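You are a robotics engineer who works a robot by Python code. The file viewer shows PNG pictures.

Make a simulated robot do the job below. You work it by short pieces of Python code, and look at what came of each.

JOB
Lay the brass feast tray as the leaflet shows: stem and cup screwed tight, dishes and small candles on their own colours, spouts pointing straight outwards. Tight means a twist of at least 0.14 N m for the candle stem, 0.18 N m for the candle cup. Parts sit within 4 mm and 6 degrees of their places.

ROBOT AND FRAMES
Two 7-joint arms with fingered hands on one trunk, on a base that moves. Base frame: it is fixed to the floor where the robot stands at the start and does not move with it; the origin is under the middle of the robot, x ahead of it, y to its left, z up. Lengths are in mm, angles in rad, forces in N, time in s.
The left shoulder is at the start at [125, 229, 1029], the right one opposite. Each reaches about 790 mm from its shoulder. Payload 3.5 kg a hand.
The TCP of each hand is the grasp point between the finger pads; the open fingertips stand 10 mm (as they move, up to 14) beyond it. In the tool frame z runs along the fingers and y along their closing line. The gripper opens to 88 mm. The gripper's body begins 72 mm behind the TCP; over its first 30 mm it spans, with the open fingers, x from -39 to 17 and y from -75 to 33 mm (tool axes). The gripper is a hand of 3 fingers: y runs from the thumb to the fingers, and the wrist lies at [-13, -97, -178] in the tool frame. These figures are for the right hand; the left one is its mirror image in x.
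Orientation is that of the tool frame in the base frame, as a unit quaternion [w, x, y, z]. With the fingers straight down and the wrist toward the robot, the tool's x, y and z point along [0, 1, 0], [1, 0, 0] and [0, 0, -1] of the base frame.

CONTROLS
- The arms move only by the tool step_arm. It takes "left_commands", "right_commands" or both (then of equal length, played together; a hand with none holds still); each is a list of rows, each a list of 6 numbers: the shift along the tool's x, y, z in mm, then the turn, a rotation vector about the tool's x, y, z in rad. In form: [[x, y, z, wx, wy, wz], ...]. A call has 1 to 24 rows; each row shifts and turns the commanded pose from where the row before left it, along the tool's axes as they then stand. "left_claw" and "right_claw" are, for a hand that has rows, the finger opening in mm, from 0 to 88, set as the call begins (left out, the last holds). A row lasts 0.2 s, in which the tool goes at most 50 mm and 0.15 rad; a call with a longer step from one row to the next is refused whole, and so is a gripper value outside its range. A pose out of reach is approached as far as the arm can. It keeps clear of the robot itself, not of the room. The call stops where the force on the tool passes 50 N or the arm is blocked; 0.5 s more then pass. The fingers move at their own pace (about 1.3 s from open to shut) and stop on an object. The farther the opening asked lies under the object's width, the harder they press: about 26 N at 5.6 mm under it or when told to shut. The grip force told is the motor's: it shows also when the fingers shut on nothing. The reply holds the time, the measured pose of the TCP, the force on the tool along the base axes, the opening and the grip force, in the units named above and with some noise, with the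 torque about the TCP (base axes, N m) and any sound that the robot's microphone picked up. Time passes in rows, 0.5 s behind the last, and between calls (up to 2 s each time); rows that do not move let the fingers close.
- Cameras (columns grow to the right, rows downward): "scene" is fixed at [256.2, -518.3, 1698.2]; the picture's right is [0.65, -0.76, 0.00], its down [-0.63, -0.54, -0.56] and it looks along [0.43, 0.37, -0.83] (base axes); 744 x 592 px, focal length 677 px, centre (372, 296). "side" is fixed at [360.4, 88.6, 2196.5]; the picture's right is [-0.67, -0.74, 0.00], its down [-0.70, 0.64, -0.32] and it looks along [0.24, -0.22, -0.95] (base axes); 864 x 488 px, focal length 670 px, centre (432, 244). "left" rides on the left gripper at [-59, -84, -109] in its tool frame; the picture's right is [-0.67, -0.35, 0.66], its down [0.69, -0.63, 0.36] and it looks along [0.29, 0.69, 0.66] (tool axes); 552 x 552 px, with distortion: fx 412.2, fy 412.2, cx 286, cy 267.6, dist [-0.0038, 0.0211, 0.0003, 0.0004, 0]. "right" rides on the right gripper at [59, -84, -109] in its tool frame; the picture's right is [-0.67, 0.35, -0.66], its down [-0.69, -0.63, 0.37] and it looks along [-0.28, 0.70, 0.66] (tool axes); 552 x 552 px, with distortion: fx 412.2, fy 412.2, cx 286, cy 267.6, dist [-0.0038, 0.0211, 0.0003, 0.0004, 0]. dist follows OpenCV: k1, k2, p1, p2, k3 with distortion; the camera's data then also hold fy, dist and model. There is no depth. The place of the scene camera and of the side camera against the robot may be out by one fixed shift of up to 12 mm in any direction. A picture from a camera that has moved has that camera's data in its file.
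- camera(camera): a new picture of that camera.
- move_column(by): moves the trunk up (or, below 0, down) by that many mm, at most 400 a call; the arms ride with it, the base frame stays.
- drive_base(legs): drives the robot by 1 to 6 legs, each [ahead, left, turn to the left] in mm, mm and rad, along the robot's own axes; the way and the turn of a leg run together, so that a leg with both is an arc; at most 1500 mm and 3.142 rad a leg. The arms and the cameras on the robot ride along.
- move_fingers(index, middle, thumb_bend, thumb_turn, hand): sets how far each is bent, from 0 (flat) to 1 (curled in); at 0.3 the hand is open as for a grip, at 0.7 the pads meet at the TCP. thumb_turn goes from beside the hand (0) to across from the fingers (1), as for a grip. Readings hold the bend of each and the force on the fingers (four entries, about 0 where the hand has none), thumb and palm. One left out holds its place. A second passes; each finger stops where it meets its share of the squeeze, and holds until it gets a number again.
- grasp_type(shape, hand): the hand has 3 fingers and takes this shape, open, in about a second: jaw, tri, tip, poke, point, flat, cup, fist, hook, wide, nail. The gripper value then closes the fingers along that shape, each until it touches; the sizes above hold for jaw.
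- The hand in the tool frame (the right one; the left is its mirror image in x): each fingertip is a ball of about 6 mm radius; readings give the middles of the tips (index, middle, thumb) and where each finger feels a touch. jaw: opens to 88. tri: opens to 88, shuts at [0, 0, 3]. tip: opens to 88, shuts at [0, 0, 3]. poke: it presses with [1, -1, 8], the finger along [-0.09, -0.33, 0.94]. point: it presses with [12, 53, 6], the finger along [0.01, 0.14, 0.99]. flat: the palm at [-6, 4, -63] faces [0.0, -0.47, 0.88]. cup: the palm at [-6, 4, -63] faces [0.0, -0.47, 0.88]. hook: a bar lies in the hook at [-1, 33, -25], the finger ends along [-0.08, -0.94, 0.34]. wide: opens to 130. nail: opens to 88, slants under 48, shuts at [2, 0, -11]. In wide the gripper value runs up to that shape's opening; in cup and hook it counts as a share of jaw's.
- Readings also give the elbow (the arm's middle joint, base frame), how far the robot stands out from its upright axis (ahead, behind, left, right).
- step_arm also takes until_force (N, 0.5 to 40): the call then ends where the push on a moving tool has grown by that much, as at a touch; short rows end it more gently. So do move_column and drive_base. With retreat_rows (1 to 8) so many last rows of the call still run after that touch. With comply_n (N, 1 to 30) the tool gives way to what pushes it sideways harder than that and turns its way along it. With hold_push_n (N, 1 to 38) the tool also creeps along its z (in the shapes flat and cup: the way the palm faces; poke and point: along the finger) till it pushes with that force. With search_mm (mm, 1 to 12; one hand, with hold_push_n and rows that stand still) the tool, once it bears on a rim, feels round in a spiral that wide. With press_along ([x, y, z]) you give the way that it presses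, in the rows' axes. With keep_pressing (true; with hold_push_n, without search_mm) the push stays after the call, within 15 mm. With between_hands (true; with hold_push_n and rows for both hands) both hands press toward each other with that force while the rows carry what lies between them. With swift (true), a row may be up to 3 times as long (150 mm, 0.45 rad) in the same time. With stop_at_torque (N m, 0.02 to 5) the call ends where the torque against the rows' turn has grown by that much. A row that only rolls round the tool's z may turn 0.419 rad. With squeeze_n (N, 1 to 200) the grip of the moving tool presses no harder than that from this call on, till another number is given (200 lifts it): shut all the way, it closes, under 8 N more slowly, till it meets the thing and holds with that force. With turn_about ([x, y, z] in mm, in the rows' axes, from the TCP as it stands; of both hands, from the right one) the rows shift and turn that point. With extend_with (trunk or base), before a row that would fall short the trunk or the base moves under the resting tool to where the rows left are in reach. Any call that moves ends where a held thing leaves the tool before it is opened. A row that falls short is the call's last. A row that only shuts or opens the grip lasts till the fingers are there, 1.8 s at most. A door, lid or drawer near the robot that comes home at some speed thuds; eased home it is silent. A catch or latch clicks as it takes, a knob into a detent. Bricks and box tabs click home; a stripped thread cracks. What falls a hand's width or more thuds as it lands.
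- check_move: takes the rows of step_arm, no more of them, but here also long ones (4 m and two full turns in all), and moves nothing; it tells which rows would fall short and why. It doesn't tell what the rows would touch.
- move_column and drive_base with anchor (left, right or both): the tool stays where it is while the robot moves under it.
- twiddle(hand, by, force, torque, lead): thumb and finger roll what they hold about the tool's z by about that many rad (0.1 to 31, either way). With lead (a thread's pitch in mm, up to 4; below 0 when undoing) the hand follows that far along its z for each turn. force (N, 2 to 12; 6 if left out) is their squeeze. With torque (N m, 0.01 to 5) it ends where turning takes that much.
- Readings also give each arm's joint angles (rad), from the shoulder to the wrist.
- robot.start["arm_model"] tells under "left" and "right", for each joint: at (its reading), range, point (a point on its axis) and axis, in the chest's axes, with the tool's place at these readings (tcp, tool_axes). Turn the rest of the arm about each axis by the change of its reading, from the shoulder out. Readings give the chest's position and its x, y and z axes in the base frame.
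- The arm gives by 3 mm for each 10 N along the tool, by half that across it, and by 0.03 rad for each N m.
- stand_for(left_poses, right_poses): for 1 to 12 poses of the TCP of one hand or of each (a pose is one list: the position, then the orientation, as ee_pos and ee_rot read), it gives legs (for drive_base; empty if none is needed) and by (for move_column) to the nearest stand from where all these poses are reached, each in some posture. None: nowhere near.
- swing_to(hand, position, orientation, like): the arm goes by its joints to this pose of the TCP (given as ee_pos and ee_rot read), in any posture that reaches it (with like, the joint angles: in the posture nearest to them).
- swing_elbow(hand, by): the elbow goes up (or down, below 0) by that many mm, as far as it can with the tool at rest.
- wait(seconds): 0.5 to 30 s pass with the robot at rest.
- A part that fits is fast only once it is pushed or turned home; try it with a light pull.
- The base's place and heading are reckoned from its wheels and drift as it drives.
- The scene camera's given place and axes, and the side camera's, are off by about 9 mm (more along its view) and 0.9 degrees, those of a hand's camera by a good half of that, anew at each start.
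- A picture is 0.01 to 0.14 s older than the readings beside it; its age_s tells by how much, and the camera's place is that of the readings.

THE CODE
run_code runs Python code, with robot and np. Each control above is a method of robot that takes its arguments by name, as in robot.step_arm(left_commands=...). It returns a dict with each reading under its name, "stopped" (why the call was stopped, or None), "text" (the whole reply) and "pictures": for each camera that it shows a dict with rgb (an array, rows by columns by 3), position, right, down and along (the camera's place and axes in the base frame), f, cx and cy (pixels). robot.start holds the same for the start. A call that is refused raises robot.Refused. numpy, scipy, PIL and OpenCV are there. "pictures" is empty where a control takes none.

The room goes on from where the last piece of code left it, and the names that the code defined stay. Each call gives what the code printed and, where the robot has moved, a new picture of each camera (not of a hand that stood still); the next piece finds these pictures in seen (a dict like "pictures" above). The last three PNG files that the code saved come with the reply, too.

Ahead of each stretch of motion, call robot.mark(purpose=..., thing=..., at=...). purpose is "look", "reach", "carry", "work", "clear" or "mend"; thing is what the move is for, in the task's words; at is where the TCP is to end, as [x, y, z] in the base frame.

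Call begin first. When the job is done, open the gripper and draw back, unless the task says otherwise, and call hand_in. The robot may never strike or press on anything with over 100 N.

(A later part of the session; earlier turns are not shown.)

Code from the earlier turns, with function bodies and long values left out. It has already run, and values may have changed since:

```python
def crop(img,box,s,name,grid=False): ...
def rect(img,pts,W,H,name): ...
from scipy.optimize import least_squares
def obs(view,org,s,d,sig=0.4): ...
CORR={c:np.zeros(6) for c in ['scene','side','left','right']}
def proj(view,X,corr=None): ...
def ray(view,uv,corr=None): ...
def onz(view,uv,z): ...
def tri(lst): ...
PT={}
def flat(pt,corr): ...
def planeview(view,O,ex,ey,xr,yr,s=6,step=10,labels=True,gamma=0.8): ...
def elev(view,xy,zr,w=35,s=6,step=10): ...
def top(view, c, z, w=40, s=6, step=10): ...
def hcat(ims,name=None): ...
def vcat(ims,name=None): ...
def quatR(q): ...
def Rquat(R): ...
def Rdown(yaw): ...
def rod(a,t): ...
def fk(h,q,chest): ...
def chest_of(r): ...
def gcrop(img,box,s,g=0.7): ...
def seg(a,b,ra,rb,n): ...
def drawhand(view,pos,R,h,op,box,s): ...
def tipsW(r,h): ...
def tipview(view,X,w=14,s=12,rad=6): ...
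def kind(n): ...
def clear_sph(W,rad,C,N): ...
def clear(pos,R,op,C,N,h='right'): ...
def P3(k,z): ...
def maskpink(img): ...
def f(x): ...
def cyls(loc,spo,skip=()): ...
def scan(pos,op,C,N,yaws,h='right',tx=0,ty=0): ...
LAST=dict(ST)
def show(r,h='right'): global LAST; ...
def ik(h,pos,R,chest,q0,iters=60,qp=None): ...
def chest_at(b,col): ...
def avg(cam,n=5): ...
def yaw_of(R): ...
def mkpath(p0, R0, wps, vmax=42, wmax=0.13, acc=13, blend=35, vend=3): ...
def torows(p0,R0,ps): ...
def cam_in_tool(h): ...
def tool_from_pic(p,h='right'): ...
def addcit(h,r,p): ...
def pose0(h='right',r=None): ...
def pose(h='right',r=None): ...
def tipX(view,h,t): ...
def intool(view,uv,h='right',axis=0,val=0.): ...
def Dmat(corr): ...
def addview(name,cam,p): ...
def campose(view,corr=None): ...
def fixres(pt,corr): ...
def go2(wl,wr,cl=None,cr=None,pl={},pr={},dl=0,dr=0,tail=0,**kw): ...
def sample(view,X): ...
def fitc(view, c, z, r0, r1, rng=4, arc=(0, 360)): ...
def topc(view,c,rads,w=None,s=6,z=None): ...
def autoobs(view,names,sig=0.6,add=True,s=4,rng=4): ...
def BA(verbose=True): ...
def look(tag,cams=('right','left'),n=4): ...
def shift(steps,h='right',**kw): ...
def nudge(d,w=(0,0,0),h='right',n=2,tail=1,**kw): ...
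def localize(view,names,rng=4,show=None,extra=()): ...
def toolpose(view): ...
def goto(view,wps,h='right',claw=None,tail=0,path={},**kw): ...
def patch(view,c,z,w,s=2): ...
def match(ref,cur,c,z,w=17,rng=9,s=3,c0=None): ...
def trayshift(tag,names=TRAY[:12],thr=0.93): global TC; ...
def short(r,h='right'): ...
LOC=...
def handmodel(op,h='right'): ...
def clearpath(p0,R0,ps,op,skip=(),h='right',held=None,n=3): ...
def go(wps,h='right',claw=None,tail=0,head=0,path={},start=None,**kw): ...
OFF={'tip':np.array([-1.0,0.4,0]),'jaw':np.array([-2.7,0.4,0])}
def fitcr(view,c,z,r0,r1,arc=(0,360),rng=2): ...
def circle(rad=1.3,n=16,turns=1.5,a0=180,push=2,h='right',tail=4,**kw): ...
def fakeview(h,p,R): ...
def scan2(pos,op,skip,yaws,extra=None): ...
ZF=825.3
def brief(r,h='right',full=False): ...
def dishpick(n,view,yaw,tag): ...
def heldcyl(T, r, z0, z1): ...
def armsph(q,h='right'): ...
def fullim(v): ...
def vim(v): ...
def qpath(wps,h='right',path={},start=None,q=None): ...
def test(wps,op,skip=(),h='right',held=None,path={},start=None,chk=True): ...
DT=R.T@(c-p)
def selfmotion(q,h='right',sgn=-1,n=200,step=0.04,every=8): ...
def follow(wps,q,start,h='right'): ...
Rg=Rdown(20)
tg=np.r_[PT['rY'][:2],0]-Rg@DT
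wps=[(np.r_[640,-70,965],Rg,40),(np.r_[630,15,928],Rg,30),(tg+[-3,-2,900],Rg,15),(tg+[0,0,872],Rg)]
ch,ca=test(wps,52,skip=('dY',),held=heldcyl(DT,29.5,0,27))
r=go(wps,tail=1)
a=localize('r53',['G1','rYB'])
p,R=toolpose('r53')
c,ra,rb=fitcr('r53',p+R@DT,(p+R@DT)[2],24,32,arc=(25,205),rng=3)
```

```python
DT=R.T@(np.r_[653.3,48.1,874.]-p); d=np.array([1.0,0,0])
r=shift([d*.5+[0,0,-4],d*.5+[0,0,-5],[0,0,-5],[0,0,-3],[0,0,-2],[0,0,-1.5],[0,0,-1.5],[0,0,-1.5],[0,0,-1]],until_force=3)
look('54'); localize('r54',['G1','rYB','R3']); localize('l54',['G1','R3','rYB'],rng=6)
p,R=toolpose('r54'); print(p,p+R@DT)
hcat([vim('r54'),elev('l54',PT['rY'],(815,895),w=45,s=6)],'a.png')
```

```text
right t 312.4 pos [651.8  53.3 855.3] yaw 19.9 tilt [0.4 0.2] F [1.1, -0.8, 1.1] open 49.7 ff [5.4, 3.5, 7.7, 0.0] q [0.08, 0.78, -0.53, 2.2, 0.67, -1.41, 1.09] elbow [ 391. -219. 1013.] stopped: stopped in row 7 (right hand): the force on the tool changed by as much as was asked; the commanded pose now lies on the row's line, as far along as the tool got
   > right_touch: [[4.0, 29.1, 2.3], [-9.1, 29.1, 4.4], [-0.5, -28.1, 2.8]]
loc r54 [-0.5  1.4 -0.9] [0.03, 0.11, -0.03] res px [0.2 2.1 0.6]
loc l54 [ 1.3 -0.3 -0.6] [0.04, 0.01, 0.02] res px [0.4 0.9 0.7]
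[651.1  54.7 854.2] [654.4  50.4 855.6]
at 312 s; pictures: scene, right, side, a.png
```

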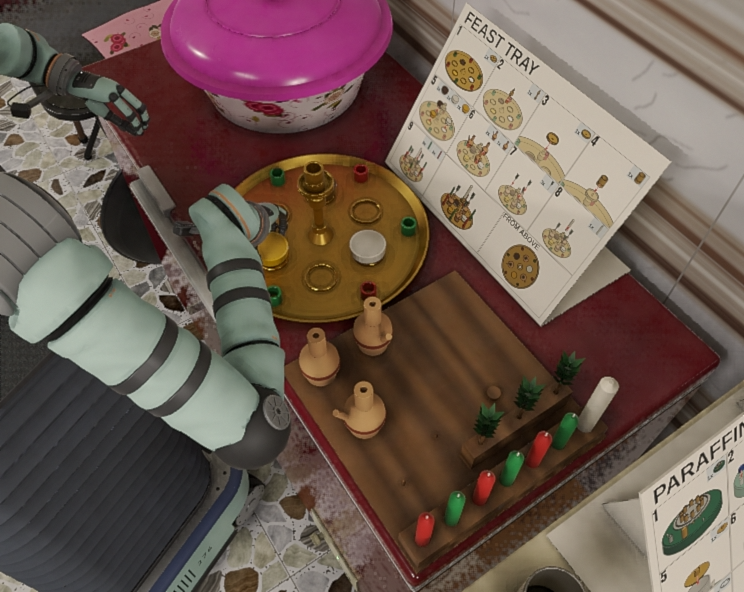

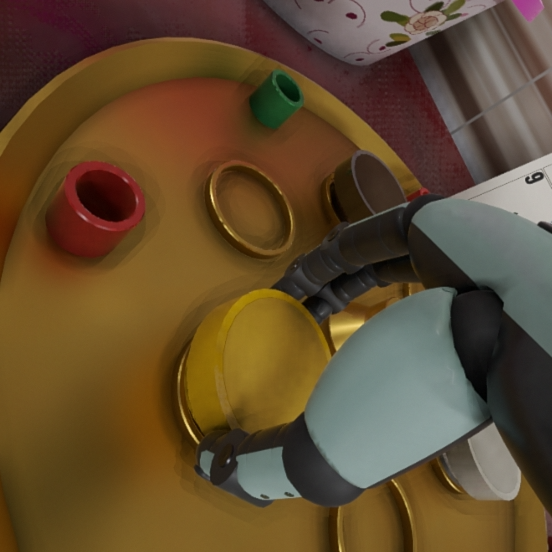

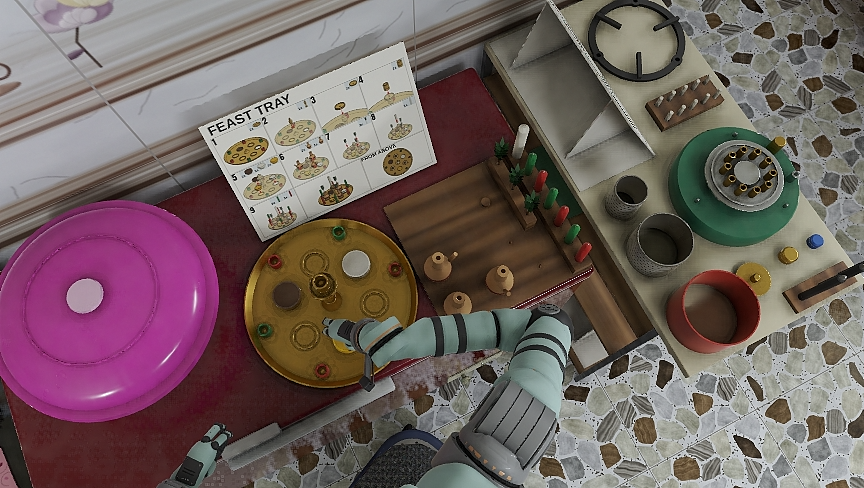

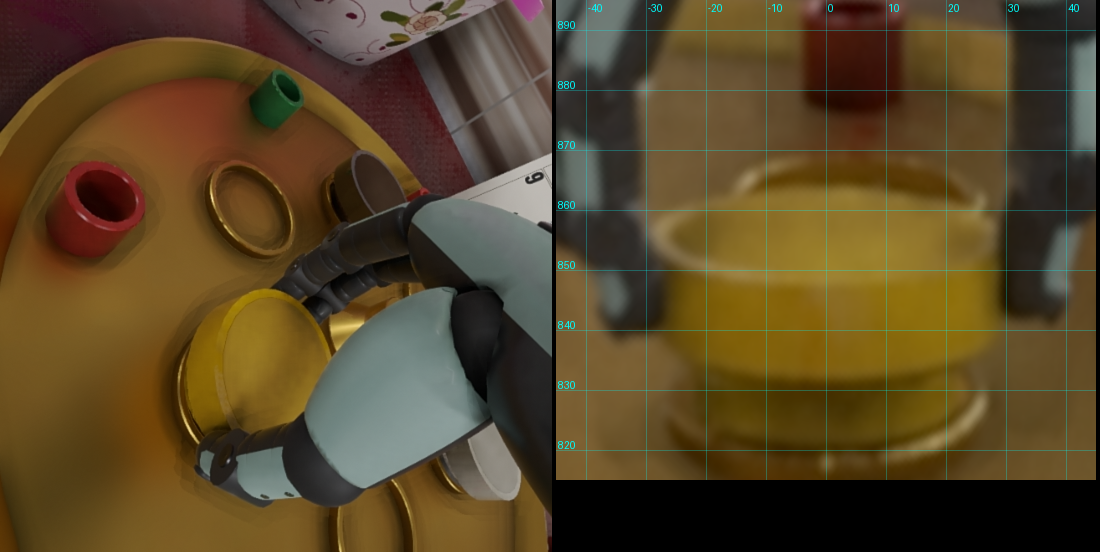

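```python
r=shift([[0.2,-1.0,0.3],[0.1,-1.0,0],[0,0,-1.5],[0,0,-1.5],[0,0,-1.5],[0,0,-1.],[0,0,-1.]],until_force=3)
look('55'); localize('r55',['G1','rYB','R3']); localize('l55',['G1','R3','rYB'],rng=6)
p,R=toolpose('r55'); print(p,p+R@DT)
hcat([vim('r55'),elev('l55',PT['rY'],(815,895),w=45,s=6)],'a.png')
```

```text
right t 314.7 pos [651.8  49.7 850.3] yaw 20.0 tilt [0.3 0.1] F [-0.4, 0.4, -0.3] open 49.4 ff [4.8, 3.6, 8.5, 0.0] q [0.07, 0.78, -0.53, 2.18, 0.66, -1.39, 1.08] elbow [ 390. -222. 1013.] stopped: stopped in row 7 (right hand): the force on the tool changed by as much as was asked; the commanded pose now lies on the row's line, as far along as the tool got
   > right_touch: [[4.0, 27.9, 3.7], [-8.8, 28.2, 3.2], [0.3, -28.0, 3.3]]
loc r55 [-0.2  1.4 -0.2] [0.04, 0.06, -0.04] res px [0.3 2.1 0.6]
loc l55 [ 0.4 -0.8 -0.5] [0.02, 0.02, -0.04] res px [0.6 0.7 0.9]
[651.4  51.1 850. ] [654.8  46.8 851.4]
at 315 s; pictures: scene, right, side, a.png
```

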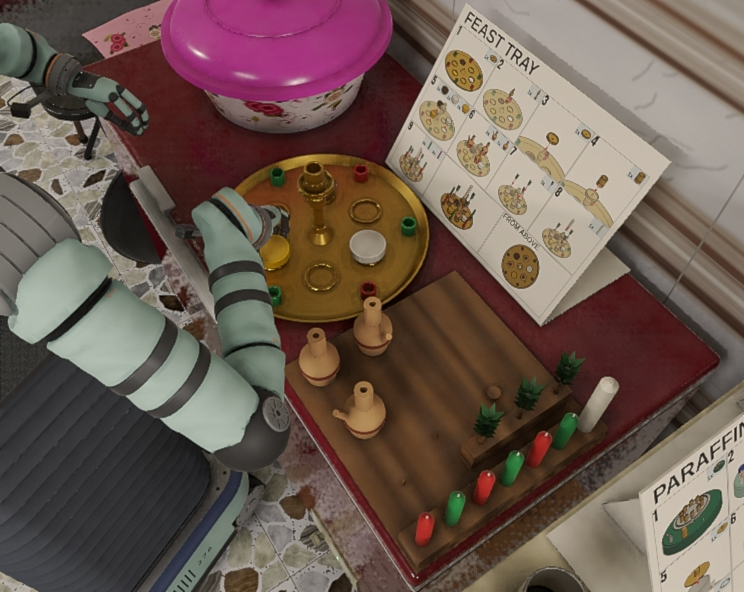

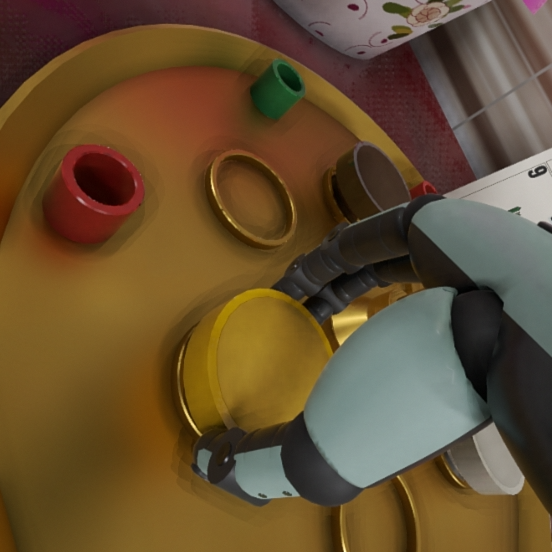

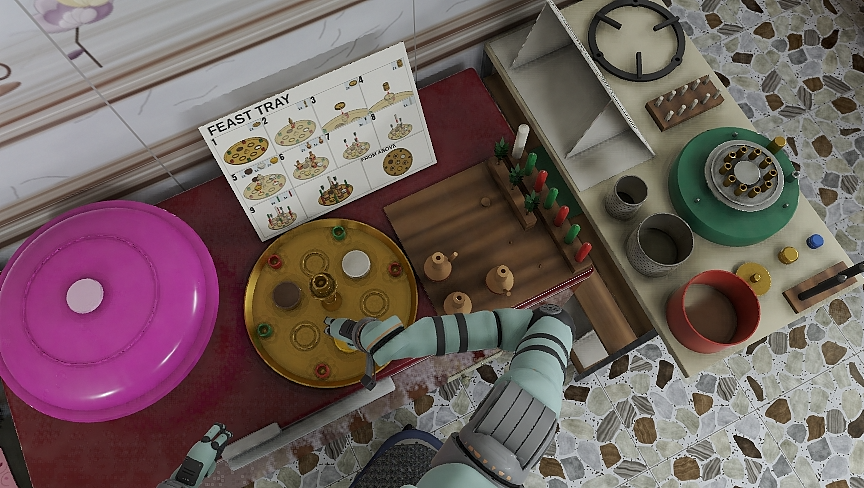

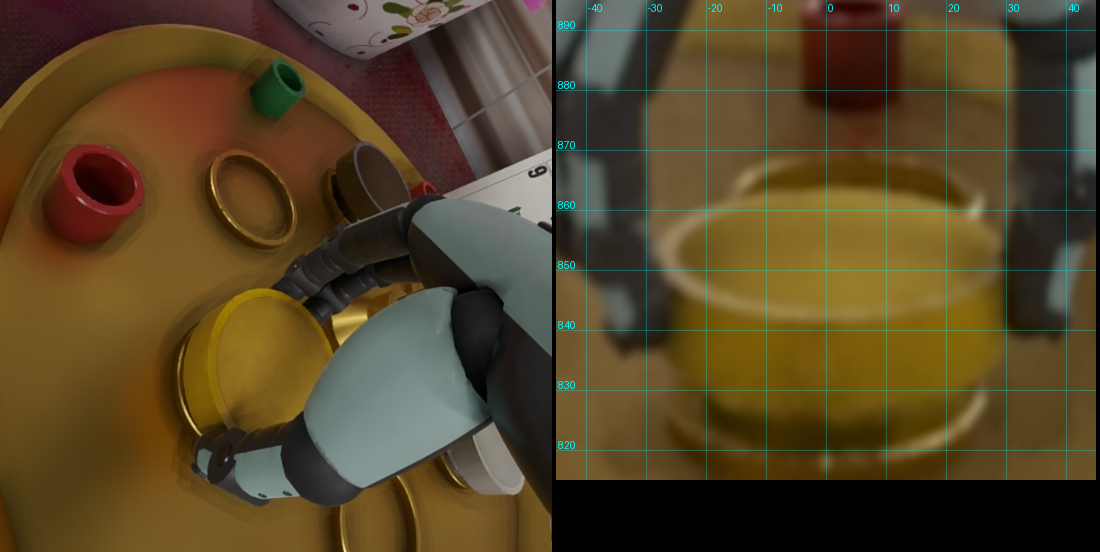

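```python
LOC['dY']=P3('rY',ZF)
for j,rg in(('jP','rP'),('jB','rYB'),('jA','rWY')):
    print(j); scan2(P3(j,921),44,(j,),range(-60,100,15)); scan2(P3(rg,916),44,(j,),range(-60,100,15))
p,R=pose(); Rg=Rdown(40); tg=np.r_[PT['jP'][:2],0]-Rg@OFF['jaw']
wps=[(p+[0,0,35],R,20),(np.r_[p[:2]+[-12,-12],935],R,40),(np.r_[580,-70,975],Rdown(35),45),(tg+[0,0,962],Rg)]
test(wps,70,skip=('dY',)); qpath(wps)
```

```text
jP
-60:45(jA) -45:37(jA) -30:33(jA) -15:33(jA) 0:31(jA) 15:33(jA) 30:40(jA) 45:48(jA) 60:50(jB) 75:47(jB) 90:47(jB)
-60:30(cup) -45:22(pan) -30:16(pan) -15:14(pan) 0:16(pan) 15:22(pan) 30:31(pan) 45:40(pan) 60:49(pan) 75:56(pan) 90:46(pan)
jB
-60:58(jP) -45:63(jP) -30:69(jP) -15:65(jAsp) 0:60(jAsp) 15:59(jAsp) 30:57(jP) 45:51(jP) 60:45(jP) 75:43(jP) 90:42(jP)
-60:10(pan) -45:12(pan) -30:20(pan) -15:30(pan) 0:39(pan) 15:45(cup) 30:44(cup) 45:39(pan) 60:30(pan) 75:22(pan) 90:16(pan)
jA
-60:50(jP) -45:42(jP) -30:37(jP) -15:35(jP) 0:37(jP) 15:42(jP) 30:50(jP) 45:55(jP) 60:62(jP) 75:63(jP) 90:57(jP)
-60:49(pan) -45:56(pan) -30:47(pan) -15:36(pan) 0:26(pan) 15:17(pan) 30:12(pan) 45:13(pan) 60:11(pan) 75:13(pan) 90:20(pan)
11 rows; hand 17.2 ('pan', 'sph14', 'row', 2) | arm (53.5, 'jP', 0) False q [-1.12, 1.37, 0.6, 2.3, 1.69, -0.62, -0.21] elbow [ 243. -327. 1261.]
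every row is in reach
0 [652.  50. 858.] 20 [0.08, 0.79, -0.52, 2.19, 0.69, -1.41, 1.08] True [ 390. -223. 1017.]
1 [651.  49. 879.] 20 [0.1, 0.81, -0.49, 2.24, 0.76, -1.48, 1.12] True [ 395. -227. 1022.]
2 [646.  43. 911.] 20 [0.11, 0.85, -0.44, 2.34, 0.87, -1.59, 1.17] True [ 401. -236. 1033.]
3 [630.  20. 940.] 23 [0.05, 0.98, -0.33, 2.44, 1.0, -1.56, 1.14] True [ 390. -266. 1063.]
4 [611. -15. 954.] 27 [-0.15, 0.9, -0.04, 2.48, 1.17, -1.56, 0.85] False [ 337. -267. 1051.]
5 [592. -50. 966.] 32 [-0.4, 1.52, 0.0, 2.48, 1.07, -0.89, 0.87] False [ 347. -331. 1223.]
6 [575. -87. 971.] 36 [-0.87, 1.56, 0.39, 2.44, 1.17, -0.65, 0.57] True [ 310. -333. 1265.]
7 [ 563. -119.  968.] 38 [-1.1, 1.51, 0.57, 2.38, 1.36, -0.54, 0.23] True [ 283. -331. 1279.]
8 [ 555. -141.  964.] 39 [-1.12, 1.42, 0.59, 2.34, 1.57, -0.58, -0.05] True [ 258. -329. 1269.]
9 [ 551. -154.  962.] 40 [-1.12, 1.38, 0.6, 2.31, 1.67, -0.61, -0.18] True [ 246. -327. 1263.]
10 [ 550. -157.  962.] 40 [-1.12, 1.37, 0.6, 2.3, 1.69, -0.62, -0.21] True [ 243. -327. 1261.]
at 315 s; pictures: scene, side
```

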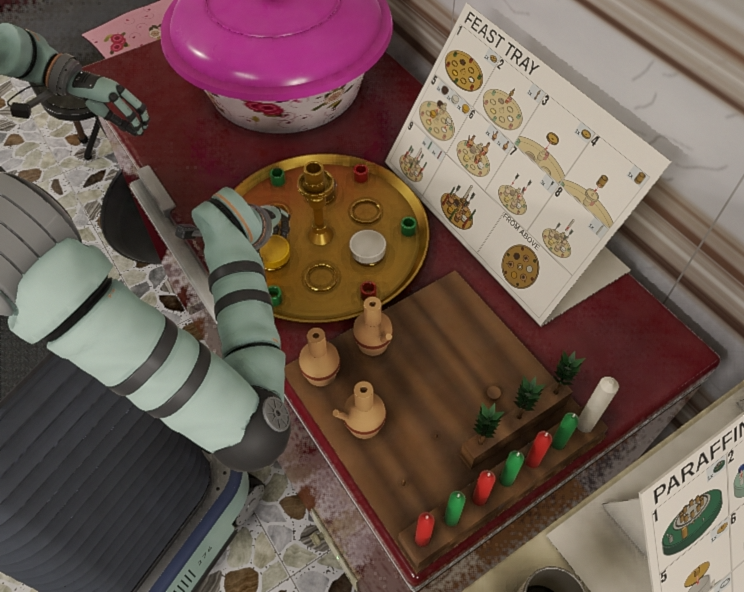

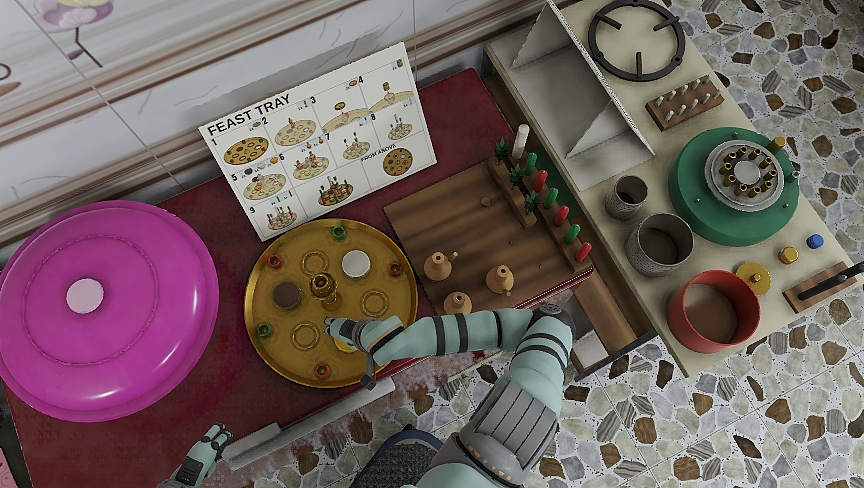

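```python
Rg=Rdown(62); tg=np.r_[PT['jP'][:2],0]-Rg@OFF['jaw']
wps=[(p+[0,0,30],R,15),(np.r_[p[:2]+[-8,-25],905],Rdown(38),30),(np.r_[610,-65,955],Rdown(58),40),(np.r_[575,-120,966],Rg,20),(tg+[0,0,962],Rg)]
test(wps,70,skip=('dY',)); qpath(wps)
```

```text
12 rows; hand 19.6 ('pan', 'sph14', 'row', 3) | arm (53.5, 'jP', 0) True q [-0.98, 1.39, 0.54, 2.17, 2.16, -0.89, -0.76] elbow [ 261. -330. 1246.]
every row is in reach
0 [652.  50. 858.] 20 [0.08, 0.79, -0.52, 2.19, 0.69, -1.41, 1.08] True [ 390. -223. 1017.]
1 [651.  48. 879.] 21 [0.1, 0.82, -0.49, 2.24, 0.77, -1.47, 1.1] True [ 396. -229. 1024.]
2 [649.  40. 890.] 27 [0.1, 0.91, -0.47, 2.26, 0.86, -1.38, 0.99] True [ 400. -247. 1044.]
3 [645.  29. 900.] 34 [0.1, 1.02, -0.45, 2.27, 0.97, -1.26, 0.83] True [ 402. -267. 1071.]
4 [637.   7. 915.] 42 [0.06, 1.17, -0.4, 2.29, 1.12, -1.1, 0.63] True [ 397. -293. 1110.]
5 [625. -26. 933.] 49 [-0.05, 1.37, -0.3, 2.29, 1.32, -0.89, 0.35] True [ 384. -317. 1169.]
6 [610. -60. 950.] 56 [-0.25, 1.6, -0.17, 2.27, 1.61, -0.65, -0.06] True [ 372. -327. 1239.]
7 [591. -96. 961.] 60 [-0.75, 1.71, 0.26, 2.22, 1.98, -0.54, -0.53] True [ 351. -327. 1287.]
8 [ 572. -124.  965.] 62 [-0.88, 1.53, 0.44, 2.21, 2.07, -0.75, -0.64] True [ 303. -333. 1261.]
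9 [ 559. -144.  963.] 62 [-0.94, 1.44, 0.51, 2.19, 2.12, -0.84, -0.71] True [ 277. -332. 1251.]
10 [ 551. -155.  962.] 62 [-0.97, 1.39, 0.54, 2.18, 2.15, -0.88, -0.75] True [ 264. -331. 1247.]
11 [ 550. -157.  962.] 62 [-0.98, 1.39, 0.54, 2.17, 2.16, -0.89, -0.76] True [ 261. -330. 1246.]
at 315 s; pictures: scene, side
```

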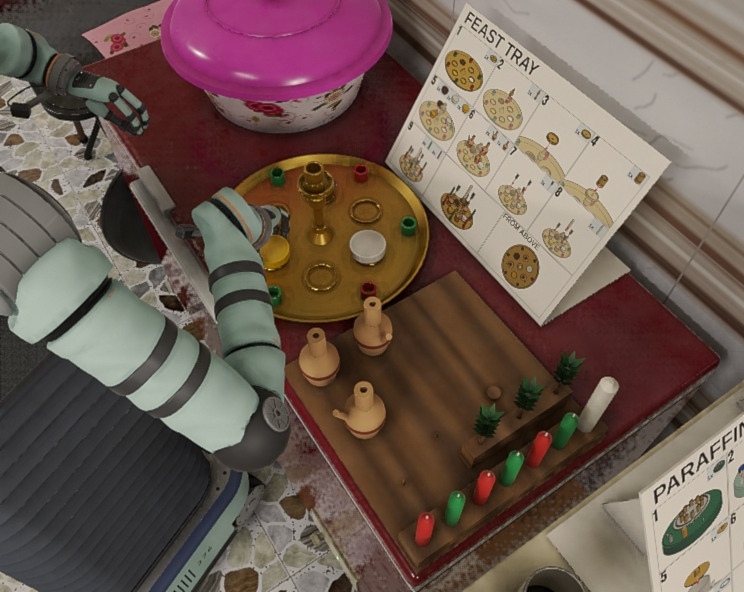

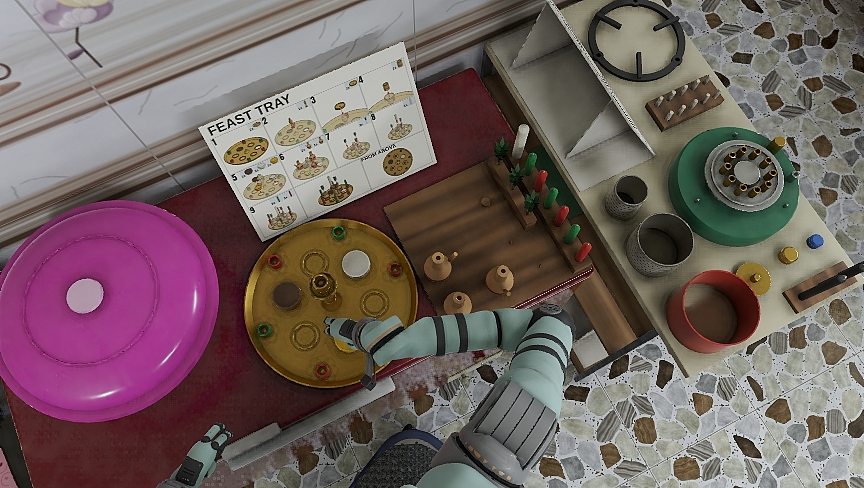

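```python
robot.mark(purpose='clear',thing='yellow dish',at=[float(p[0]),float(p[1]),890.])
r=robot.step_arm(right_commands=[[0]*6],right_claw=68); brief(r)
robot.mark(purpose='reach',thing='plain jug',at=[float(tg[0]),float(tg[1]),921.])
r=go(wps,tail=1)
look('56',['right','left','scene','side']); a=localize('r56',['jP'],rng=6)
print(toolpose('r56')[0]); localize('l56',['G1','R3','rYB'],rng=6)
hcat([a,topc('sc56',P3('rY',852),[29],w=45,s=5),topc('sd56',P3('rY',852),[29],w=45,s=5),elev('l56',PT['rY'],(815,895),w=45,s=5)],'a.png')
hcat([elev('r56',PT['jP'],(820,945),w=45,s=5),elev('l56',PT['jP'],(820,945),w=45,s=5),elev('sc56',PT['jP'],(820,945),w=45,s=5)],'b.png')
```

```text
right t 315.9 pos [652.4  50.3 851.3] yaw 20.0 tilt [0.4 0.1] F [-0.26, 0.02, 0.05] open 68.1 ff [0.0, 0.0, 0.1, 0.0] q [0.07, 0.78, -0.53, 2.18, 0.66, -1.39, 1.08] elbow [ 385. -222. 1016.] stopped: None
right t 319.2 pos [ 547.3 -157.7  958.2] yaw 61.8 tilt [-0.2 -0. ] F [-0.4, -0.3, 0.1] open 68.0 ff [0.0, 0.0, 0.0, 0.0] q [-0.9, 1.29, 0.53, 2.19, 2.1, -1.0, -0.68] elbow [ 250. -329. 1220.] stopped: None
loc r56 [ 0.7 -0.   0.3] [0.0, -0.02, -0.0] res px [0.1]
[ 548.  -157.7  958.5]
loc l56 [ 0.9 -0.7 -0.2] [0.0, -0.01, -0.01] res px [0.5 0.7 0.6]
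at 319 s; pictures: scene, right, side, a.png, b.png
```

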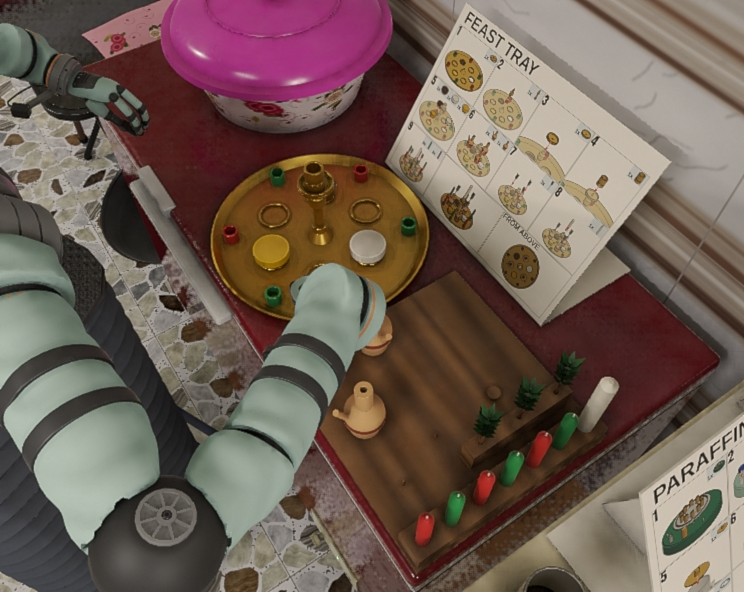

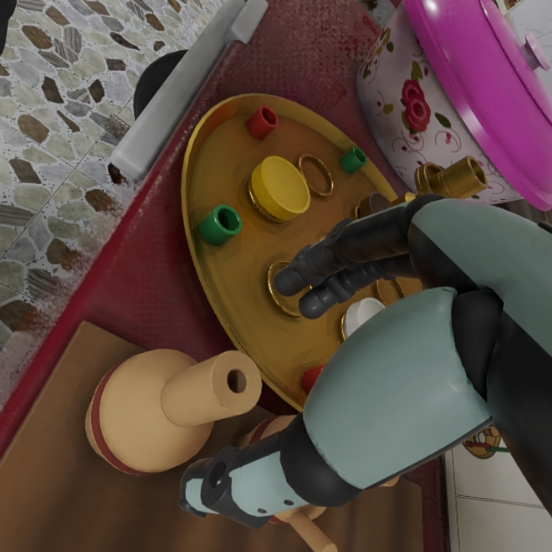

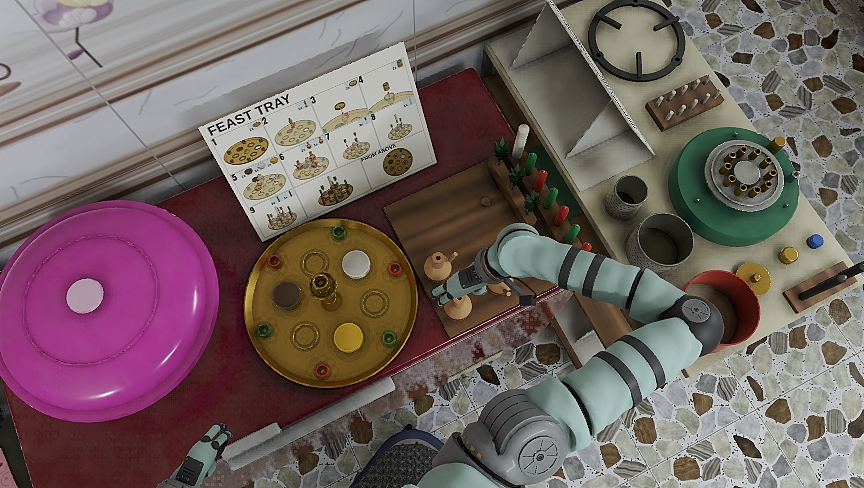

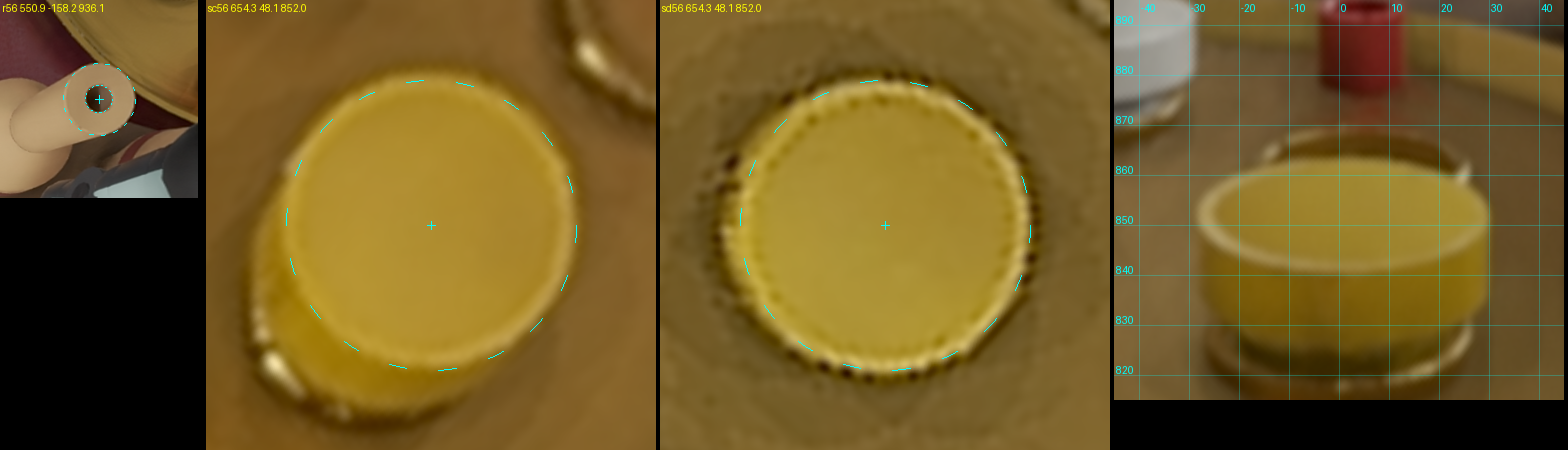

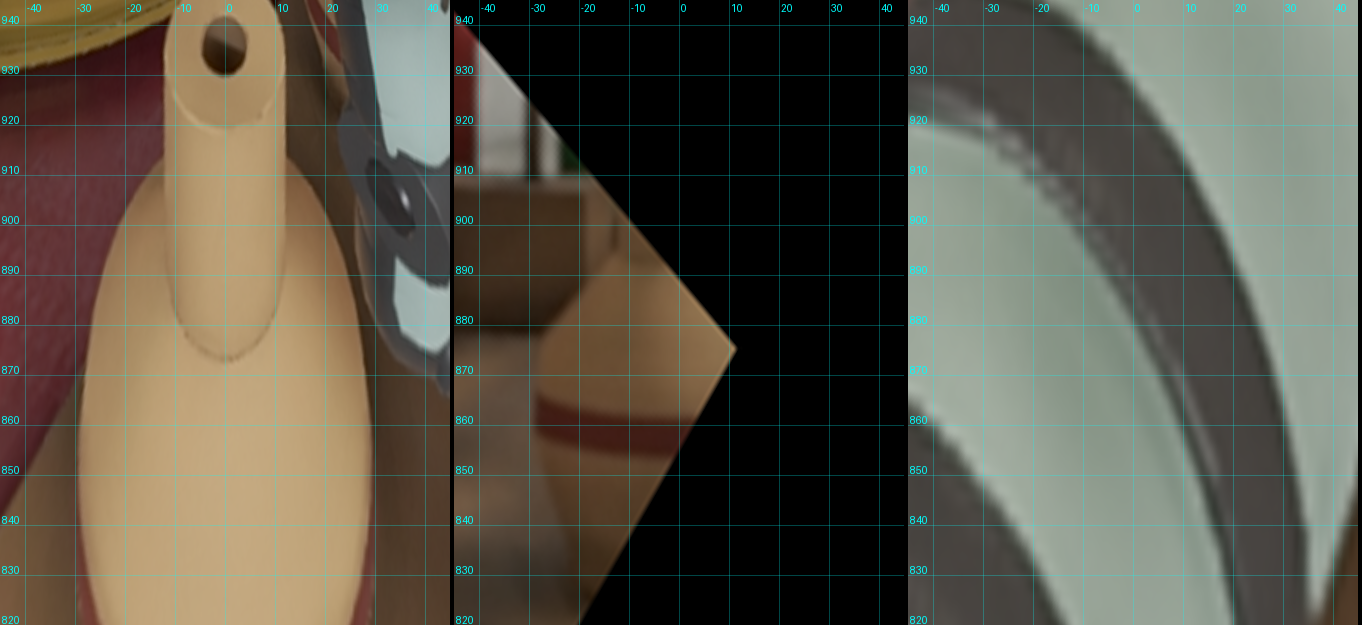

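```python
def jugpick(n,view,yaw,tag,z=921,sq=15):
    Rg=Rdown(yaw); tg=np.r_[PT[n][:2],0]-Rg@OFF['jaw']
    r=go([(tg+[0,0,945],Rg,6),(tg+[0,0,z],None)],claw=44,start=toolpose(view),path=dict(vmax=12,acc=6,vend=2))
    r=robot.step_arm(right_commands=[[0]*6],right_claw=0,squeeze_n=sq); brief(r)
    look(tag,['right']); v='r'+tag; p,R=toolpose(v)
    c,ra,rb=fitcr(v,PT[n],PT[n][2],3,14,rng=4); T=R.T@(c-p); print('jug top',c,ra,rb,'in tool',T)
    return p,R,T,hcat([topc(v,c,[4.5,12],s=8),elev(v,c,(820,945),w=45,s=4)])
p,R,JT,im=jugpick('jP','r56',62,'57'); im.save('a.png')
```

```text
right t 320.9 pos [ 550.2 -155.1  921.5] yaw 62.3 tilt [-0.3  0. ] F [0.1, -0.7, -1.9] open 42.5 ff [0.0, 0.1, 0.0, 0.1] q [-0.79, 1.28, 0.35, 2.13, 2.03, -0.94, -0.74] elbow [ 261. -330. 1201.] stopped: None
right t 322.8 pos [ 550.1 -155.1  921.3] yaw 62.3 tilt [-0.3  0. ] F [0.07, -0.01, 0.12] open 15.5 ff [7.4, 6.0, 13.9, 0.0] q [-0.79, 1.28, 0.35, 2.13, 2.03, -0.94, -0.74] elbow [ 258. -327. 1200.] stopped: None
   > right_touch: [[3.8, 8.8, 3.2], [-8.6, 9.2, 2.7], [0.0, -10.6, 2.3]]
jug top [ 552.  -156.8  936.1] 4.3500000000000005 11.950000000000008 in tool [ -2.4  -0.6 -14.8]
at 323 s; pictures: scene, right, side, a.png
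```

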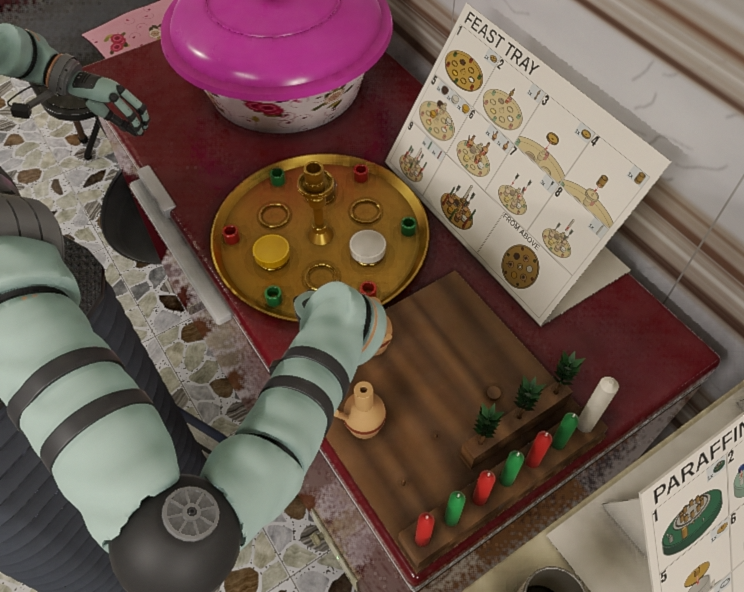

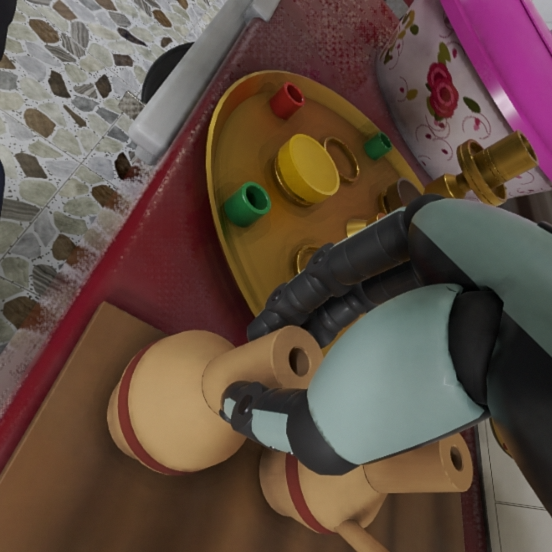

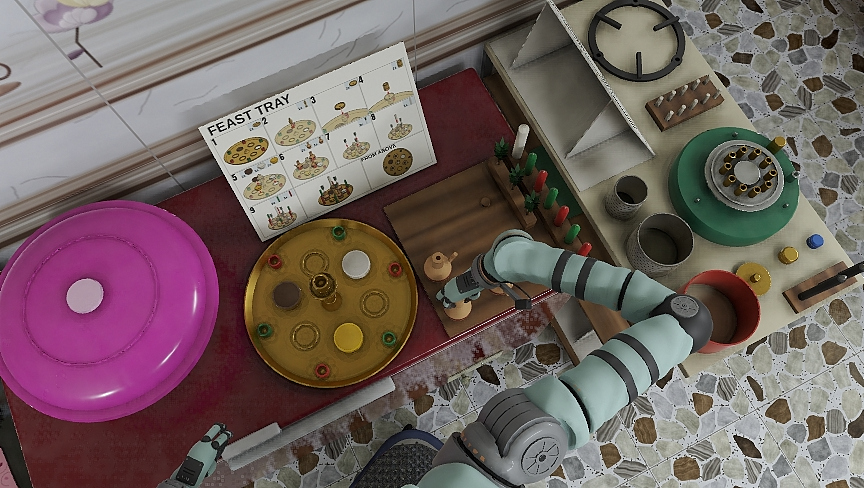

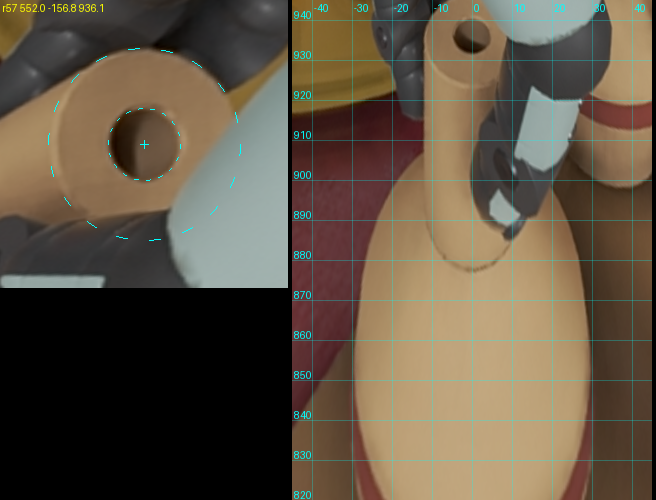

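```python
def heldjug(T,spout=None):
    S=[heldcyl(T,12,0,45),heldcyl(T,29,50,106)]
    if spout is not None: S.append(np.array([[T[0]+r_*spout[0],T[1]+r_*spout[1],T[2]+z_,6] for r_,z_ in((30,48),(35,40),(40,33))]))
    return np.vstack(S)
Rg=Rdown(60); tg=np.r_[PT['rP'][:2],0]-Rg@JT; tg[2]=0
wps=[(p+[0,0,30],R,15),(np.r_[p[:2]+[15,40],975],R,30),(np.r_[640,-80,978],Rg,40),(np.r_[790,-72,978],Rg,50),(tg+[0,0,972],Rg,20),(tg+[0,0,934],Rg)]
test(wps,16,skip=('jP',),held=heldjug(JT)); qpath(wps)
```

```text
14 rows; hand 31.6 ('dW', 'held', 'row', 9) | arm (109.0, 'jB', 0) True q [0.71, 1.02, -0.65, 1.43, 1.84, -1.16, -0.27] elbow [ 534. -220. 1129.]
every row is in reach
0 [ 550. -155.  929.] 62 [-0.8, 1.29, 0.37, 2.14, 2.05, -0.95, -0.72] True [ 259. -328. 1204.]
1 [ 551. -153.  948.] 62 [-0.85, 1.32, 0.45, 2.17, 2.08, -0.97, -0.69] True [ 258. -329. 1215.]
2 [ 561. -129.  967.] 62 [-0.83, 1.39, 0.47, 2.23, 2.04, -0.93, -0.57] True [ 276. -332. 1228.]
3 [ 589. -104.  976.] 62 [-0.69, 1.52, 0.35, 2.22, 2.0, -0.83, -0.45] True [ 320. -334. 1244.]
4 [626. -88. 977.] 61 [-0.38, 1.67, 0.04, 2.16, 2.01, -0.71, -0.42] True [ 368. -327. 1264.]
5 [665. -79. 978.] 60 [0.02, 1.61, -0.28, 2.07, 2.0, -0.8, -0.34] True [ 399. -322. 1241.]
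6 [705. -77. 978.] 60 [0.23, 1.49, -0.39, 1.93, 2.0, -0.96, -0.3] True [ 425. -312. 1209.]
7 [744. -74. 978.] 60 [0.4, 1.38, -0.46, 1.78, 2.02, -1.08, -0.3] True [ 454. -297. 1186.]
8 [782. -63. 977.] 60 [0.55, 1.27, -0.52, 1.63, 2.01, -1.17, -0.3] True [ 485. -276. 1169.]
9 [809. -34. 975.] 60 [0.66, 1.17, -0.59, 1.54, 1.95, -1.2, -0.25] True [ 514. -251. 1157.]
10 [823.  -6. 970.] 60 [0.73, 1.09, -0.63, 1.49, 1.9, -1.21, -0.21] True [ 532. -232. 1149.]
11 [826.   1. 950.] 60 [0.73, 1.04, -0.64, 1.45, 1.86, -1.18, -0.24] True [ 535. -223. 1137.]
12 [826.   1. 937.] 60 [0.71, 1.02, -0.65, 1.44, 1.84, -1.16, -0.26] True [ 534. -221. 1131.]
13 [826.   1. 934.] 60 [0.71, 1.02, -0.65, 1.43, 1.84, -1.16, -0.27] True [ 534. -220. 1129.]
at 323 s; pictures: scene, side
```

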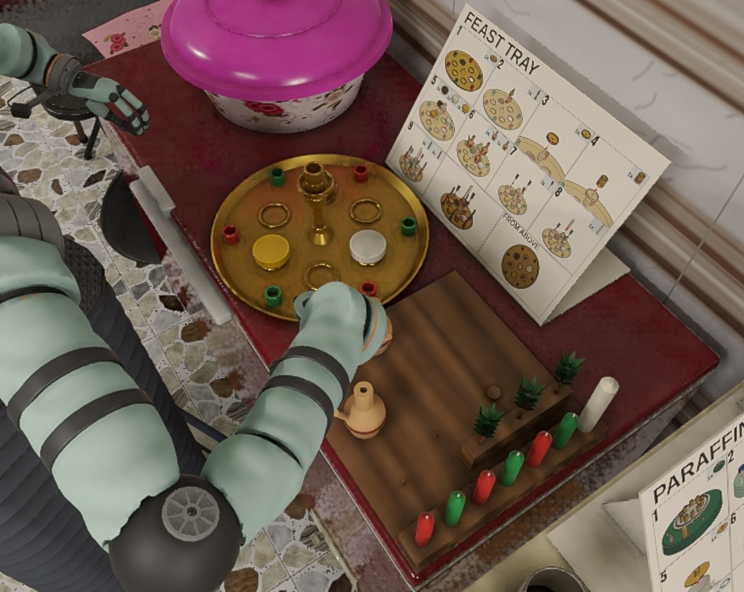

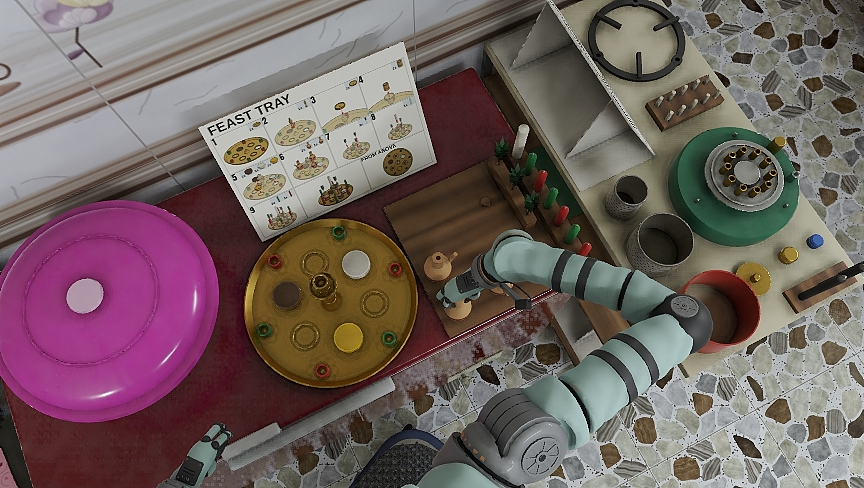

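```python
robot.mark(purpose='carry',thing='plain jug',at=[float(tg[0]),float(tg[1]),916.])
r=go(wps,tail=2,path=dict(vmax=32,acc=9))
look('58',['right','left','scene']); localize('l58',['G1','R3','rYB'],rng=6)
hcat([vim('r58'),elev('l58',PT['rP'],(815,960),w=45,s=4),elev('sc58',PT['rP'],(815,960),w=45,s=4)],'a.png')
```

```text
right t 326.7 pos [827.    0.3 936. ] yaw 59.8 tilt [ 0.1 -0.1] F [0.57, 0.11, -1.51] open 14.5 ff [8.0, 7.2, 13.7, 0.0] q [0.69, 1.03, -0.62, 1.46, 1.83, -1.17, -0.25] elbow [ 534. -225. 1128.] stopped: None
   > right_touch: [[3.1, 7.8, 3.5], [-7.6, 9.9, 3.4], [-0.4, -10.9, 2.3]]
loc l58 [ 1.1 -0.2 -0. ] [0.01, -0.01, 0.02] res px [0.3 0.6 0.6]
at 327 s; pictures: scene, right, side, a.png
```

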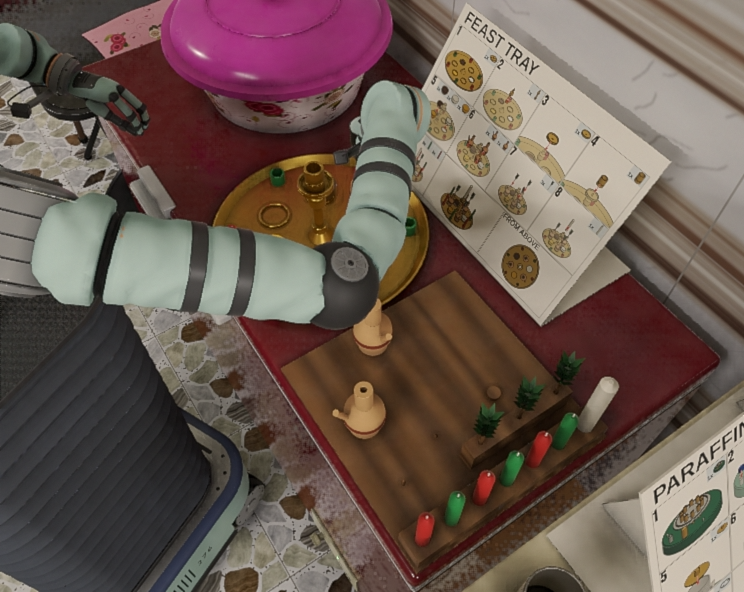

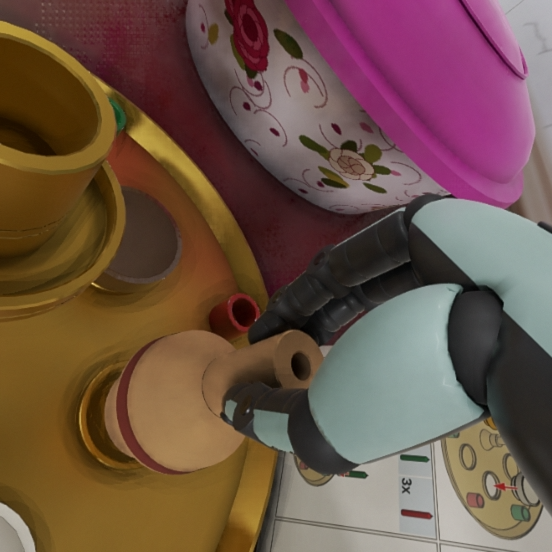

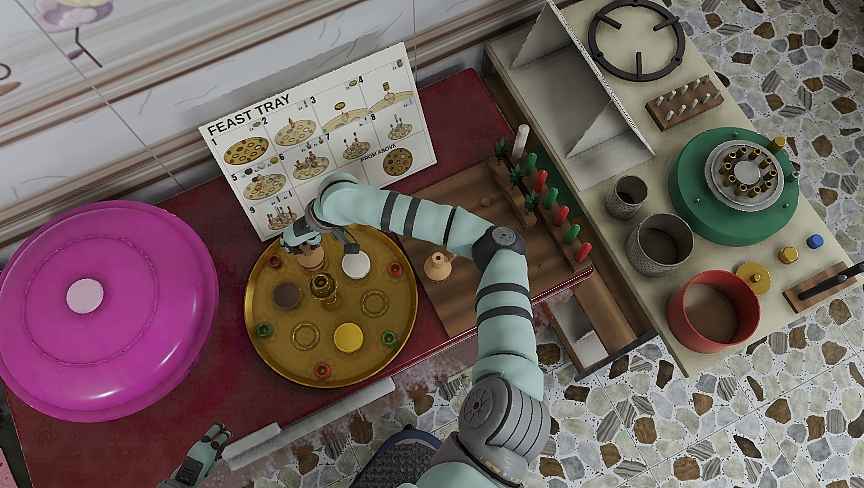

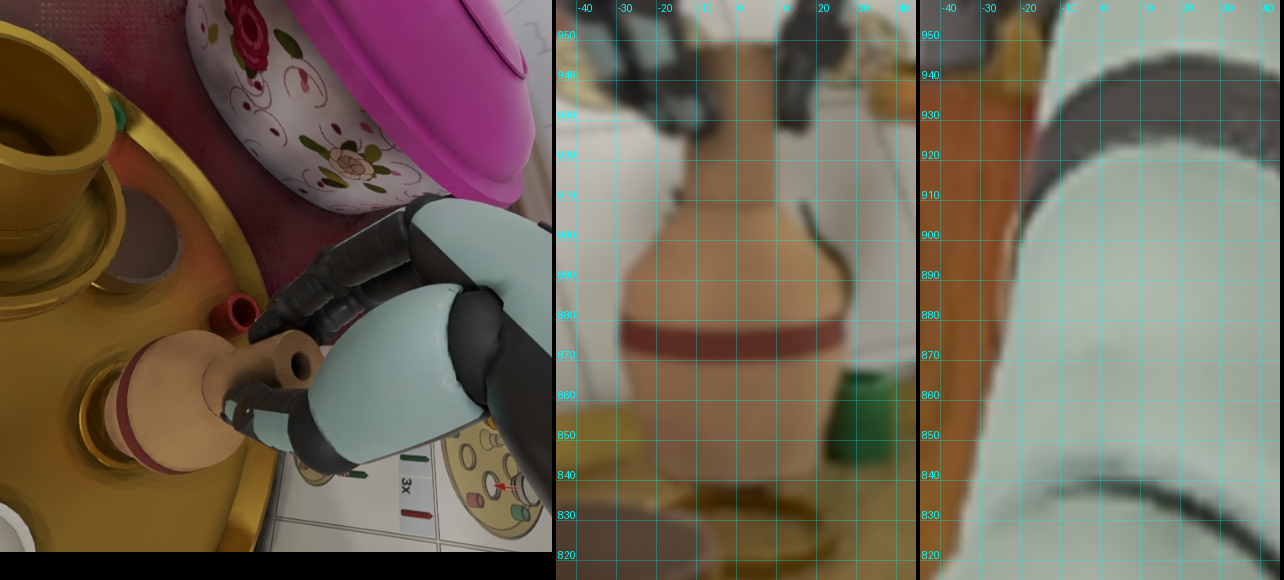

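```python
def bandfit(view,c,z,half=70):
    cp,_=campose(view); a=np.degrees(np.arctan2(cp[1]-c[1],cp[0]-c[0]))
    return fitcr(view,c,z,26.5,31,arc=(a-half,a+half),rng=4)
def jugfoot(view,T,ref=None):
    p,R=toolpose(view); top_=fitcr(view,p+R@T,(p+R@T)[2],3,7,rng=3)[0]; th=np.radians(np.linspace(-75,75,31))
    cp,_=campose(view); a=np.arctan2(cp[1]-top_[1],cp[0]-top_[0]); zb=top_[2]-70.3; pts=[]
    for t in a+th:
        rr=np.arange(22,33,.1); X=np.stack([top_[0]+rr*np.cos(t),top_[1]+rr*np.sin(t),0*rr+zb],-1); s=sample(view,X[None])[0]
        g=s[:,1]/(s[:,0]+1); k=np.where(g<(g[:15].mean()+g.min())/2)[0]
        if len(k) and g.min()<0.8*g[:15].mean(): pts.append(X[k[0],:2])
    pts=np.array(pts); s=least_squares(lambda x:np.linalg.norm(pts-x,axis=1)-28.6,top_[:2],loss='soft_l1',f_scale=.2)
    b=np.r_[s.x,zb]; d=R.T@(b-top_); print(view,'top',top_,'band',b,'n',len(pts),'rms %.2f'%np.sqrt(np.mean(s.fun**2)),'band-top in tool',d)
    if ref is None: return d
    e=R@(d-ref); foot=top_+[0,0,-106]+np.r_[e[:2]*106/70.3,0]+np.r_[(R@REFV)[:2]*106,0]; print('foot',foot); return foot
p57,R57=toolpose('r57'); REFV=R57.T@np.array([0,0,-1.]); BREF=jugfoot('r57',JT)
CORR['v_r58']=np.zeros(6); f=jugfoot('r58',JT,BREF)
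cr=fitcr('r58',PT['rP'],830,19,29,arc=(130,300),rng=4); print('ring',cr,'R1',fitc('r58',PT['R1'],847.3,7,15,4,arc=(90,330)),PT['R1'],'dB',fitcr('r58',PT['rB'],852,25,32,arc=(-90,90)),PT['rB'])
hcat([topc('r58',cr[0],[23.5,26],s=8),topc('r58',PT['R1'],[9.6,13],s=8),topc('r58',P3('rB',852),[29],s=6)],'a.png')
```

```text
r57 top [ 552.  -156.8  936.1] band [ 553.9 -156.   865.8] n 31 rms 0.10 band-top in tool [-1.6  1.7 70.3]
r58 top [829.5  -2.7 950.8] band [830.5  -0.9 880.5] n 30 rms 0.12 band-top in tool [ 0.2  2.2 70.3]
foot [828.2  -1.  844.8]
ring (array([826.3,   0.1, 830. ]), np.float64(23.25000000000006), np.float64(26.250000000000103)) R1 [881.5  60.9 847.3] [883.2  61.  847.3] dB (array([804.2,  87.8, 852. ]), np.float64(26.550000000000022), np.float64(29.85000000000007)) [805.5  87.2 829.9]
at 327 s; pictures: a.png
```

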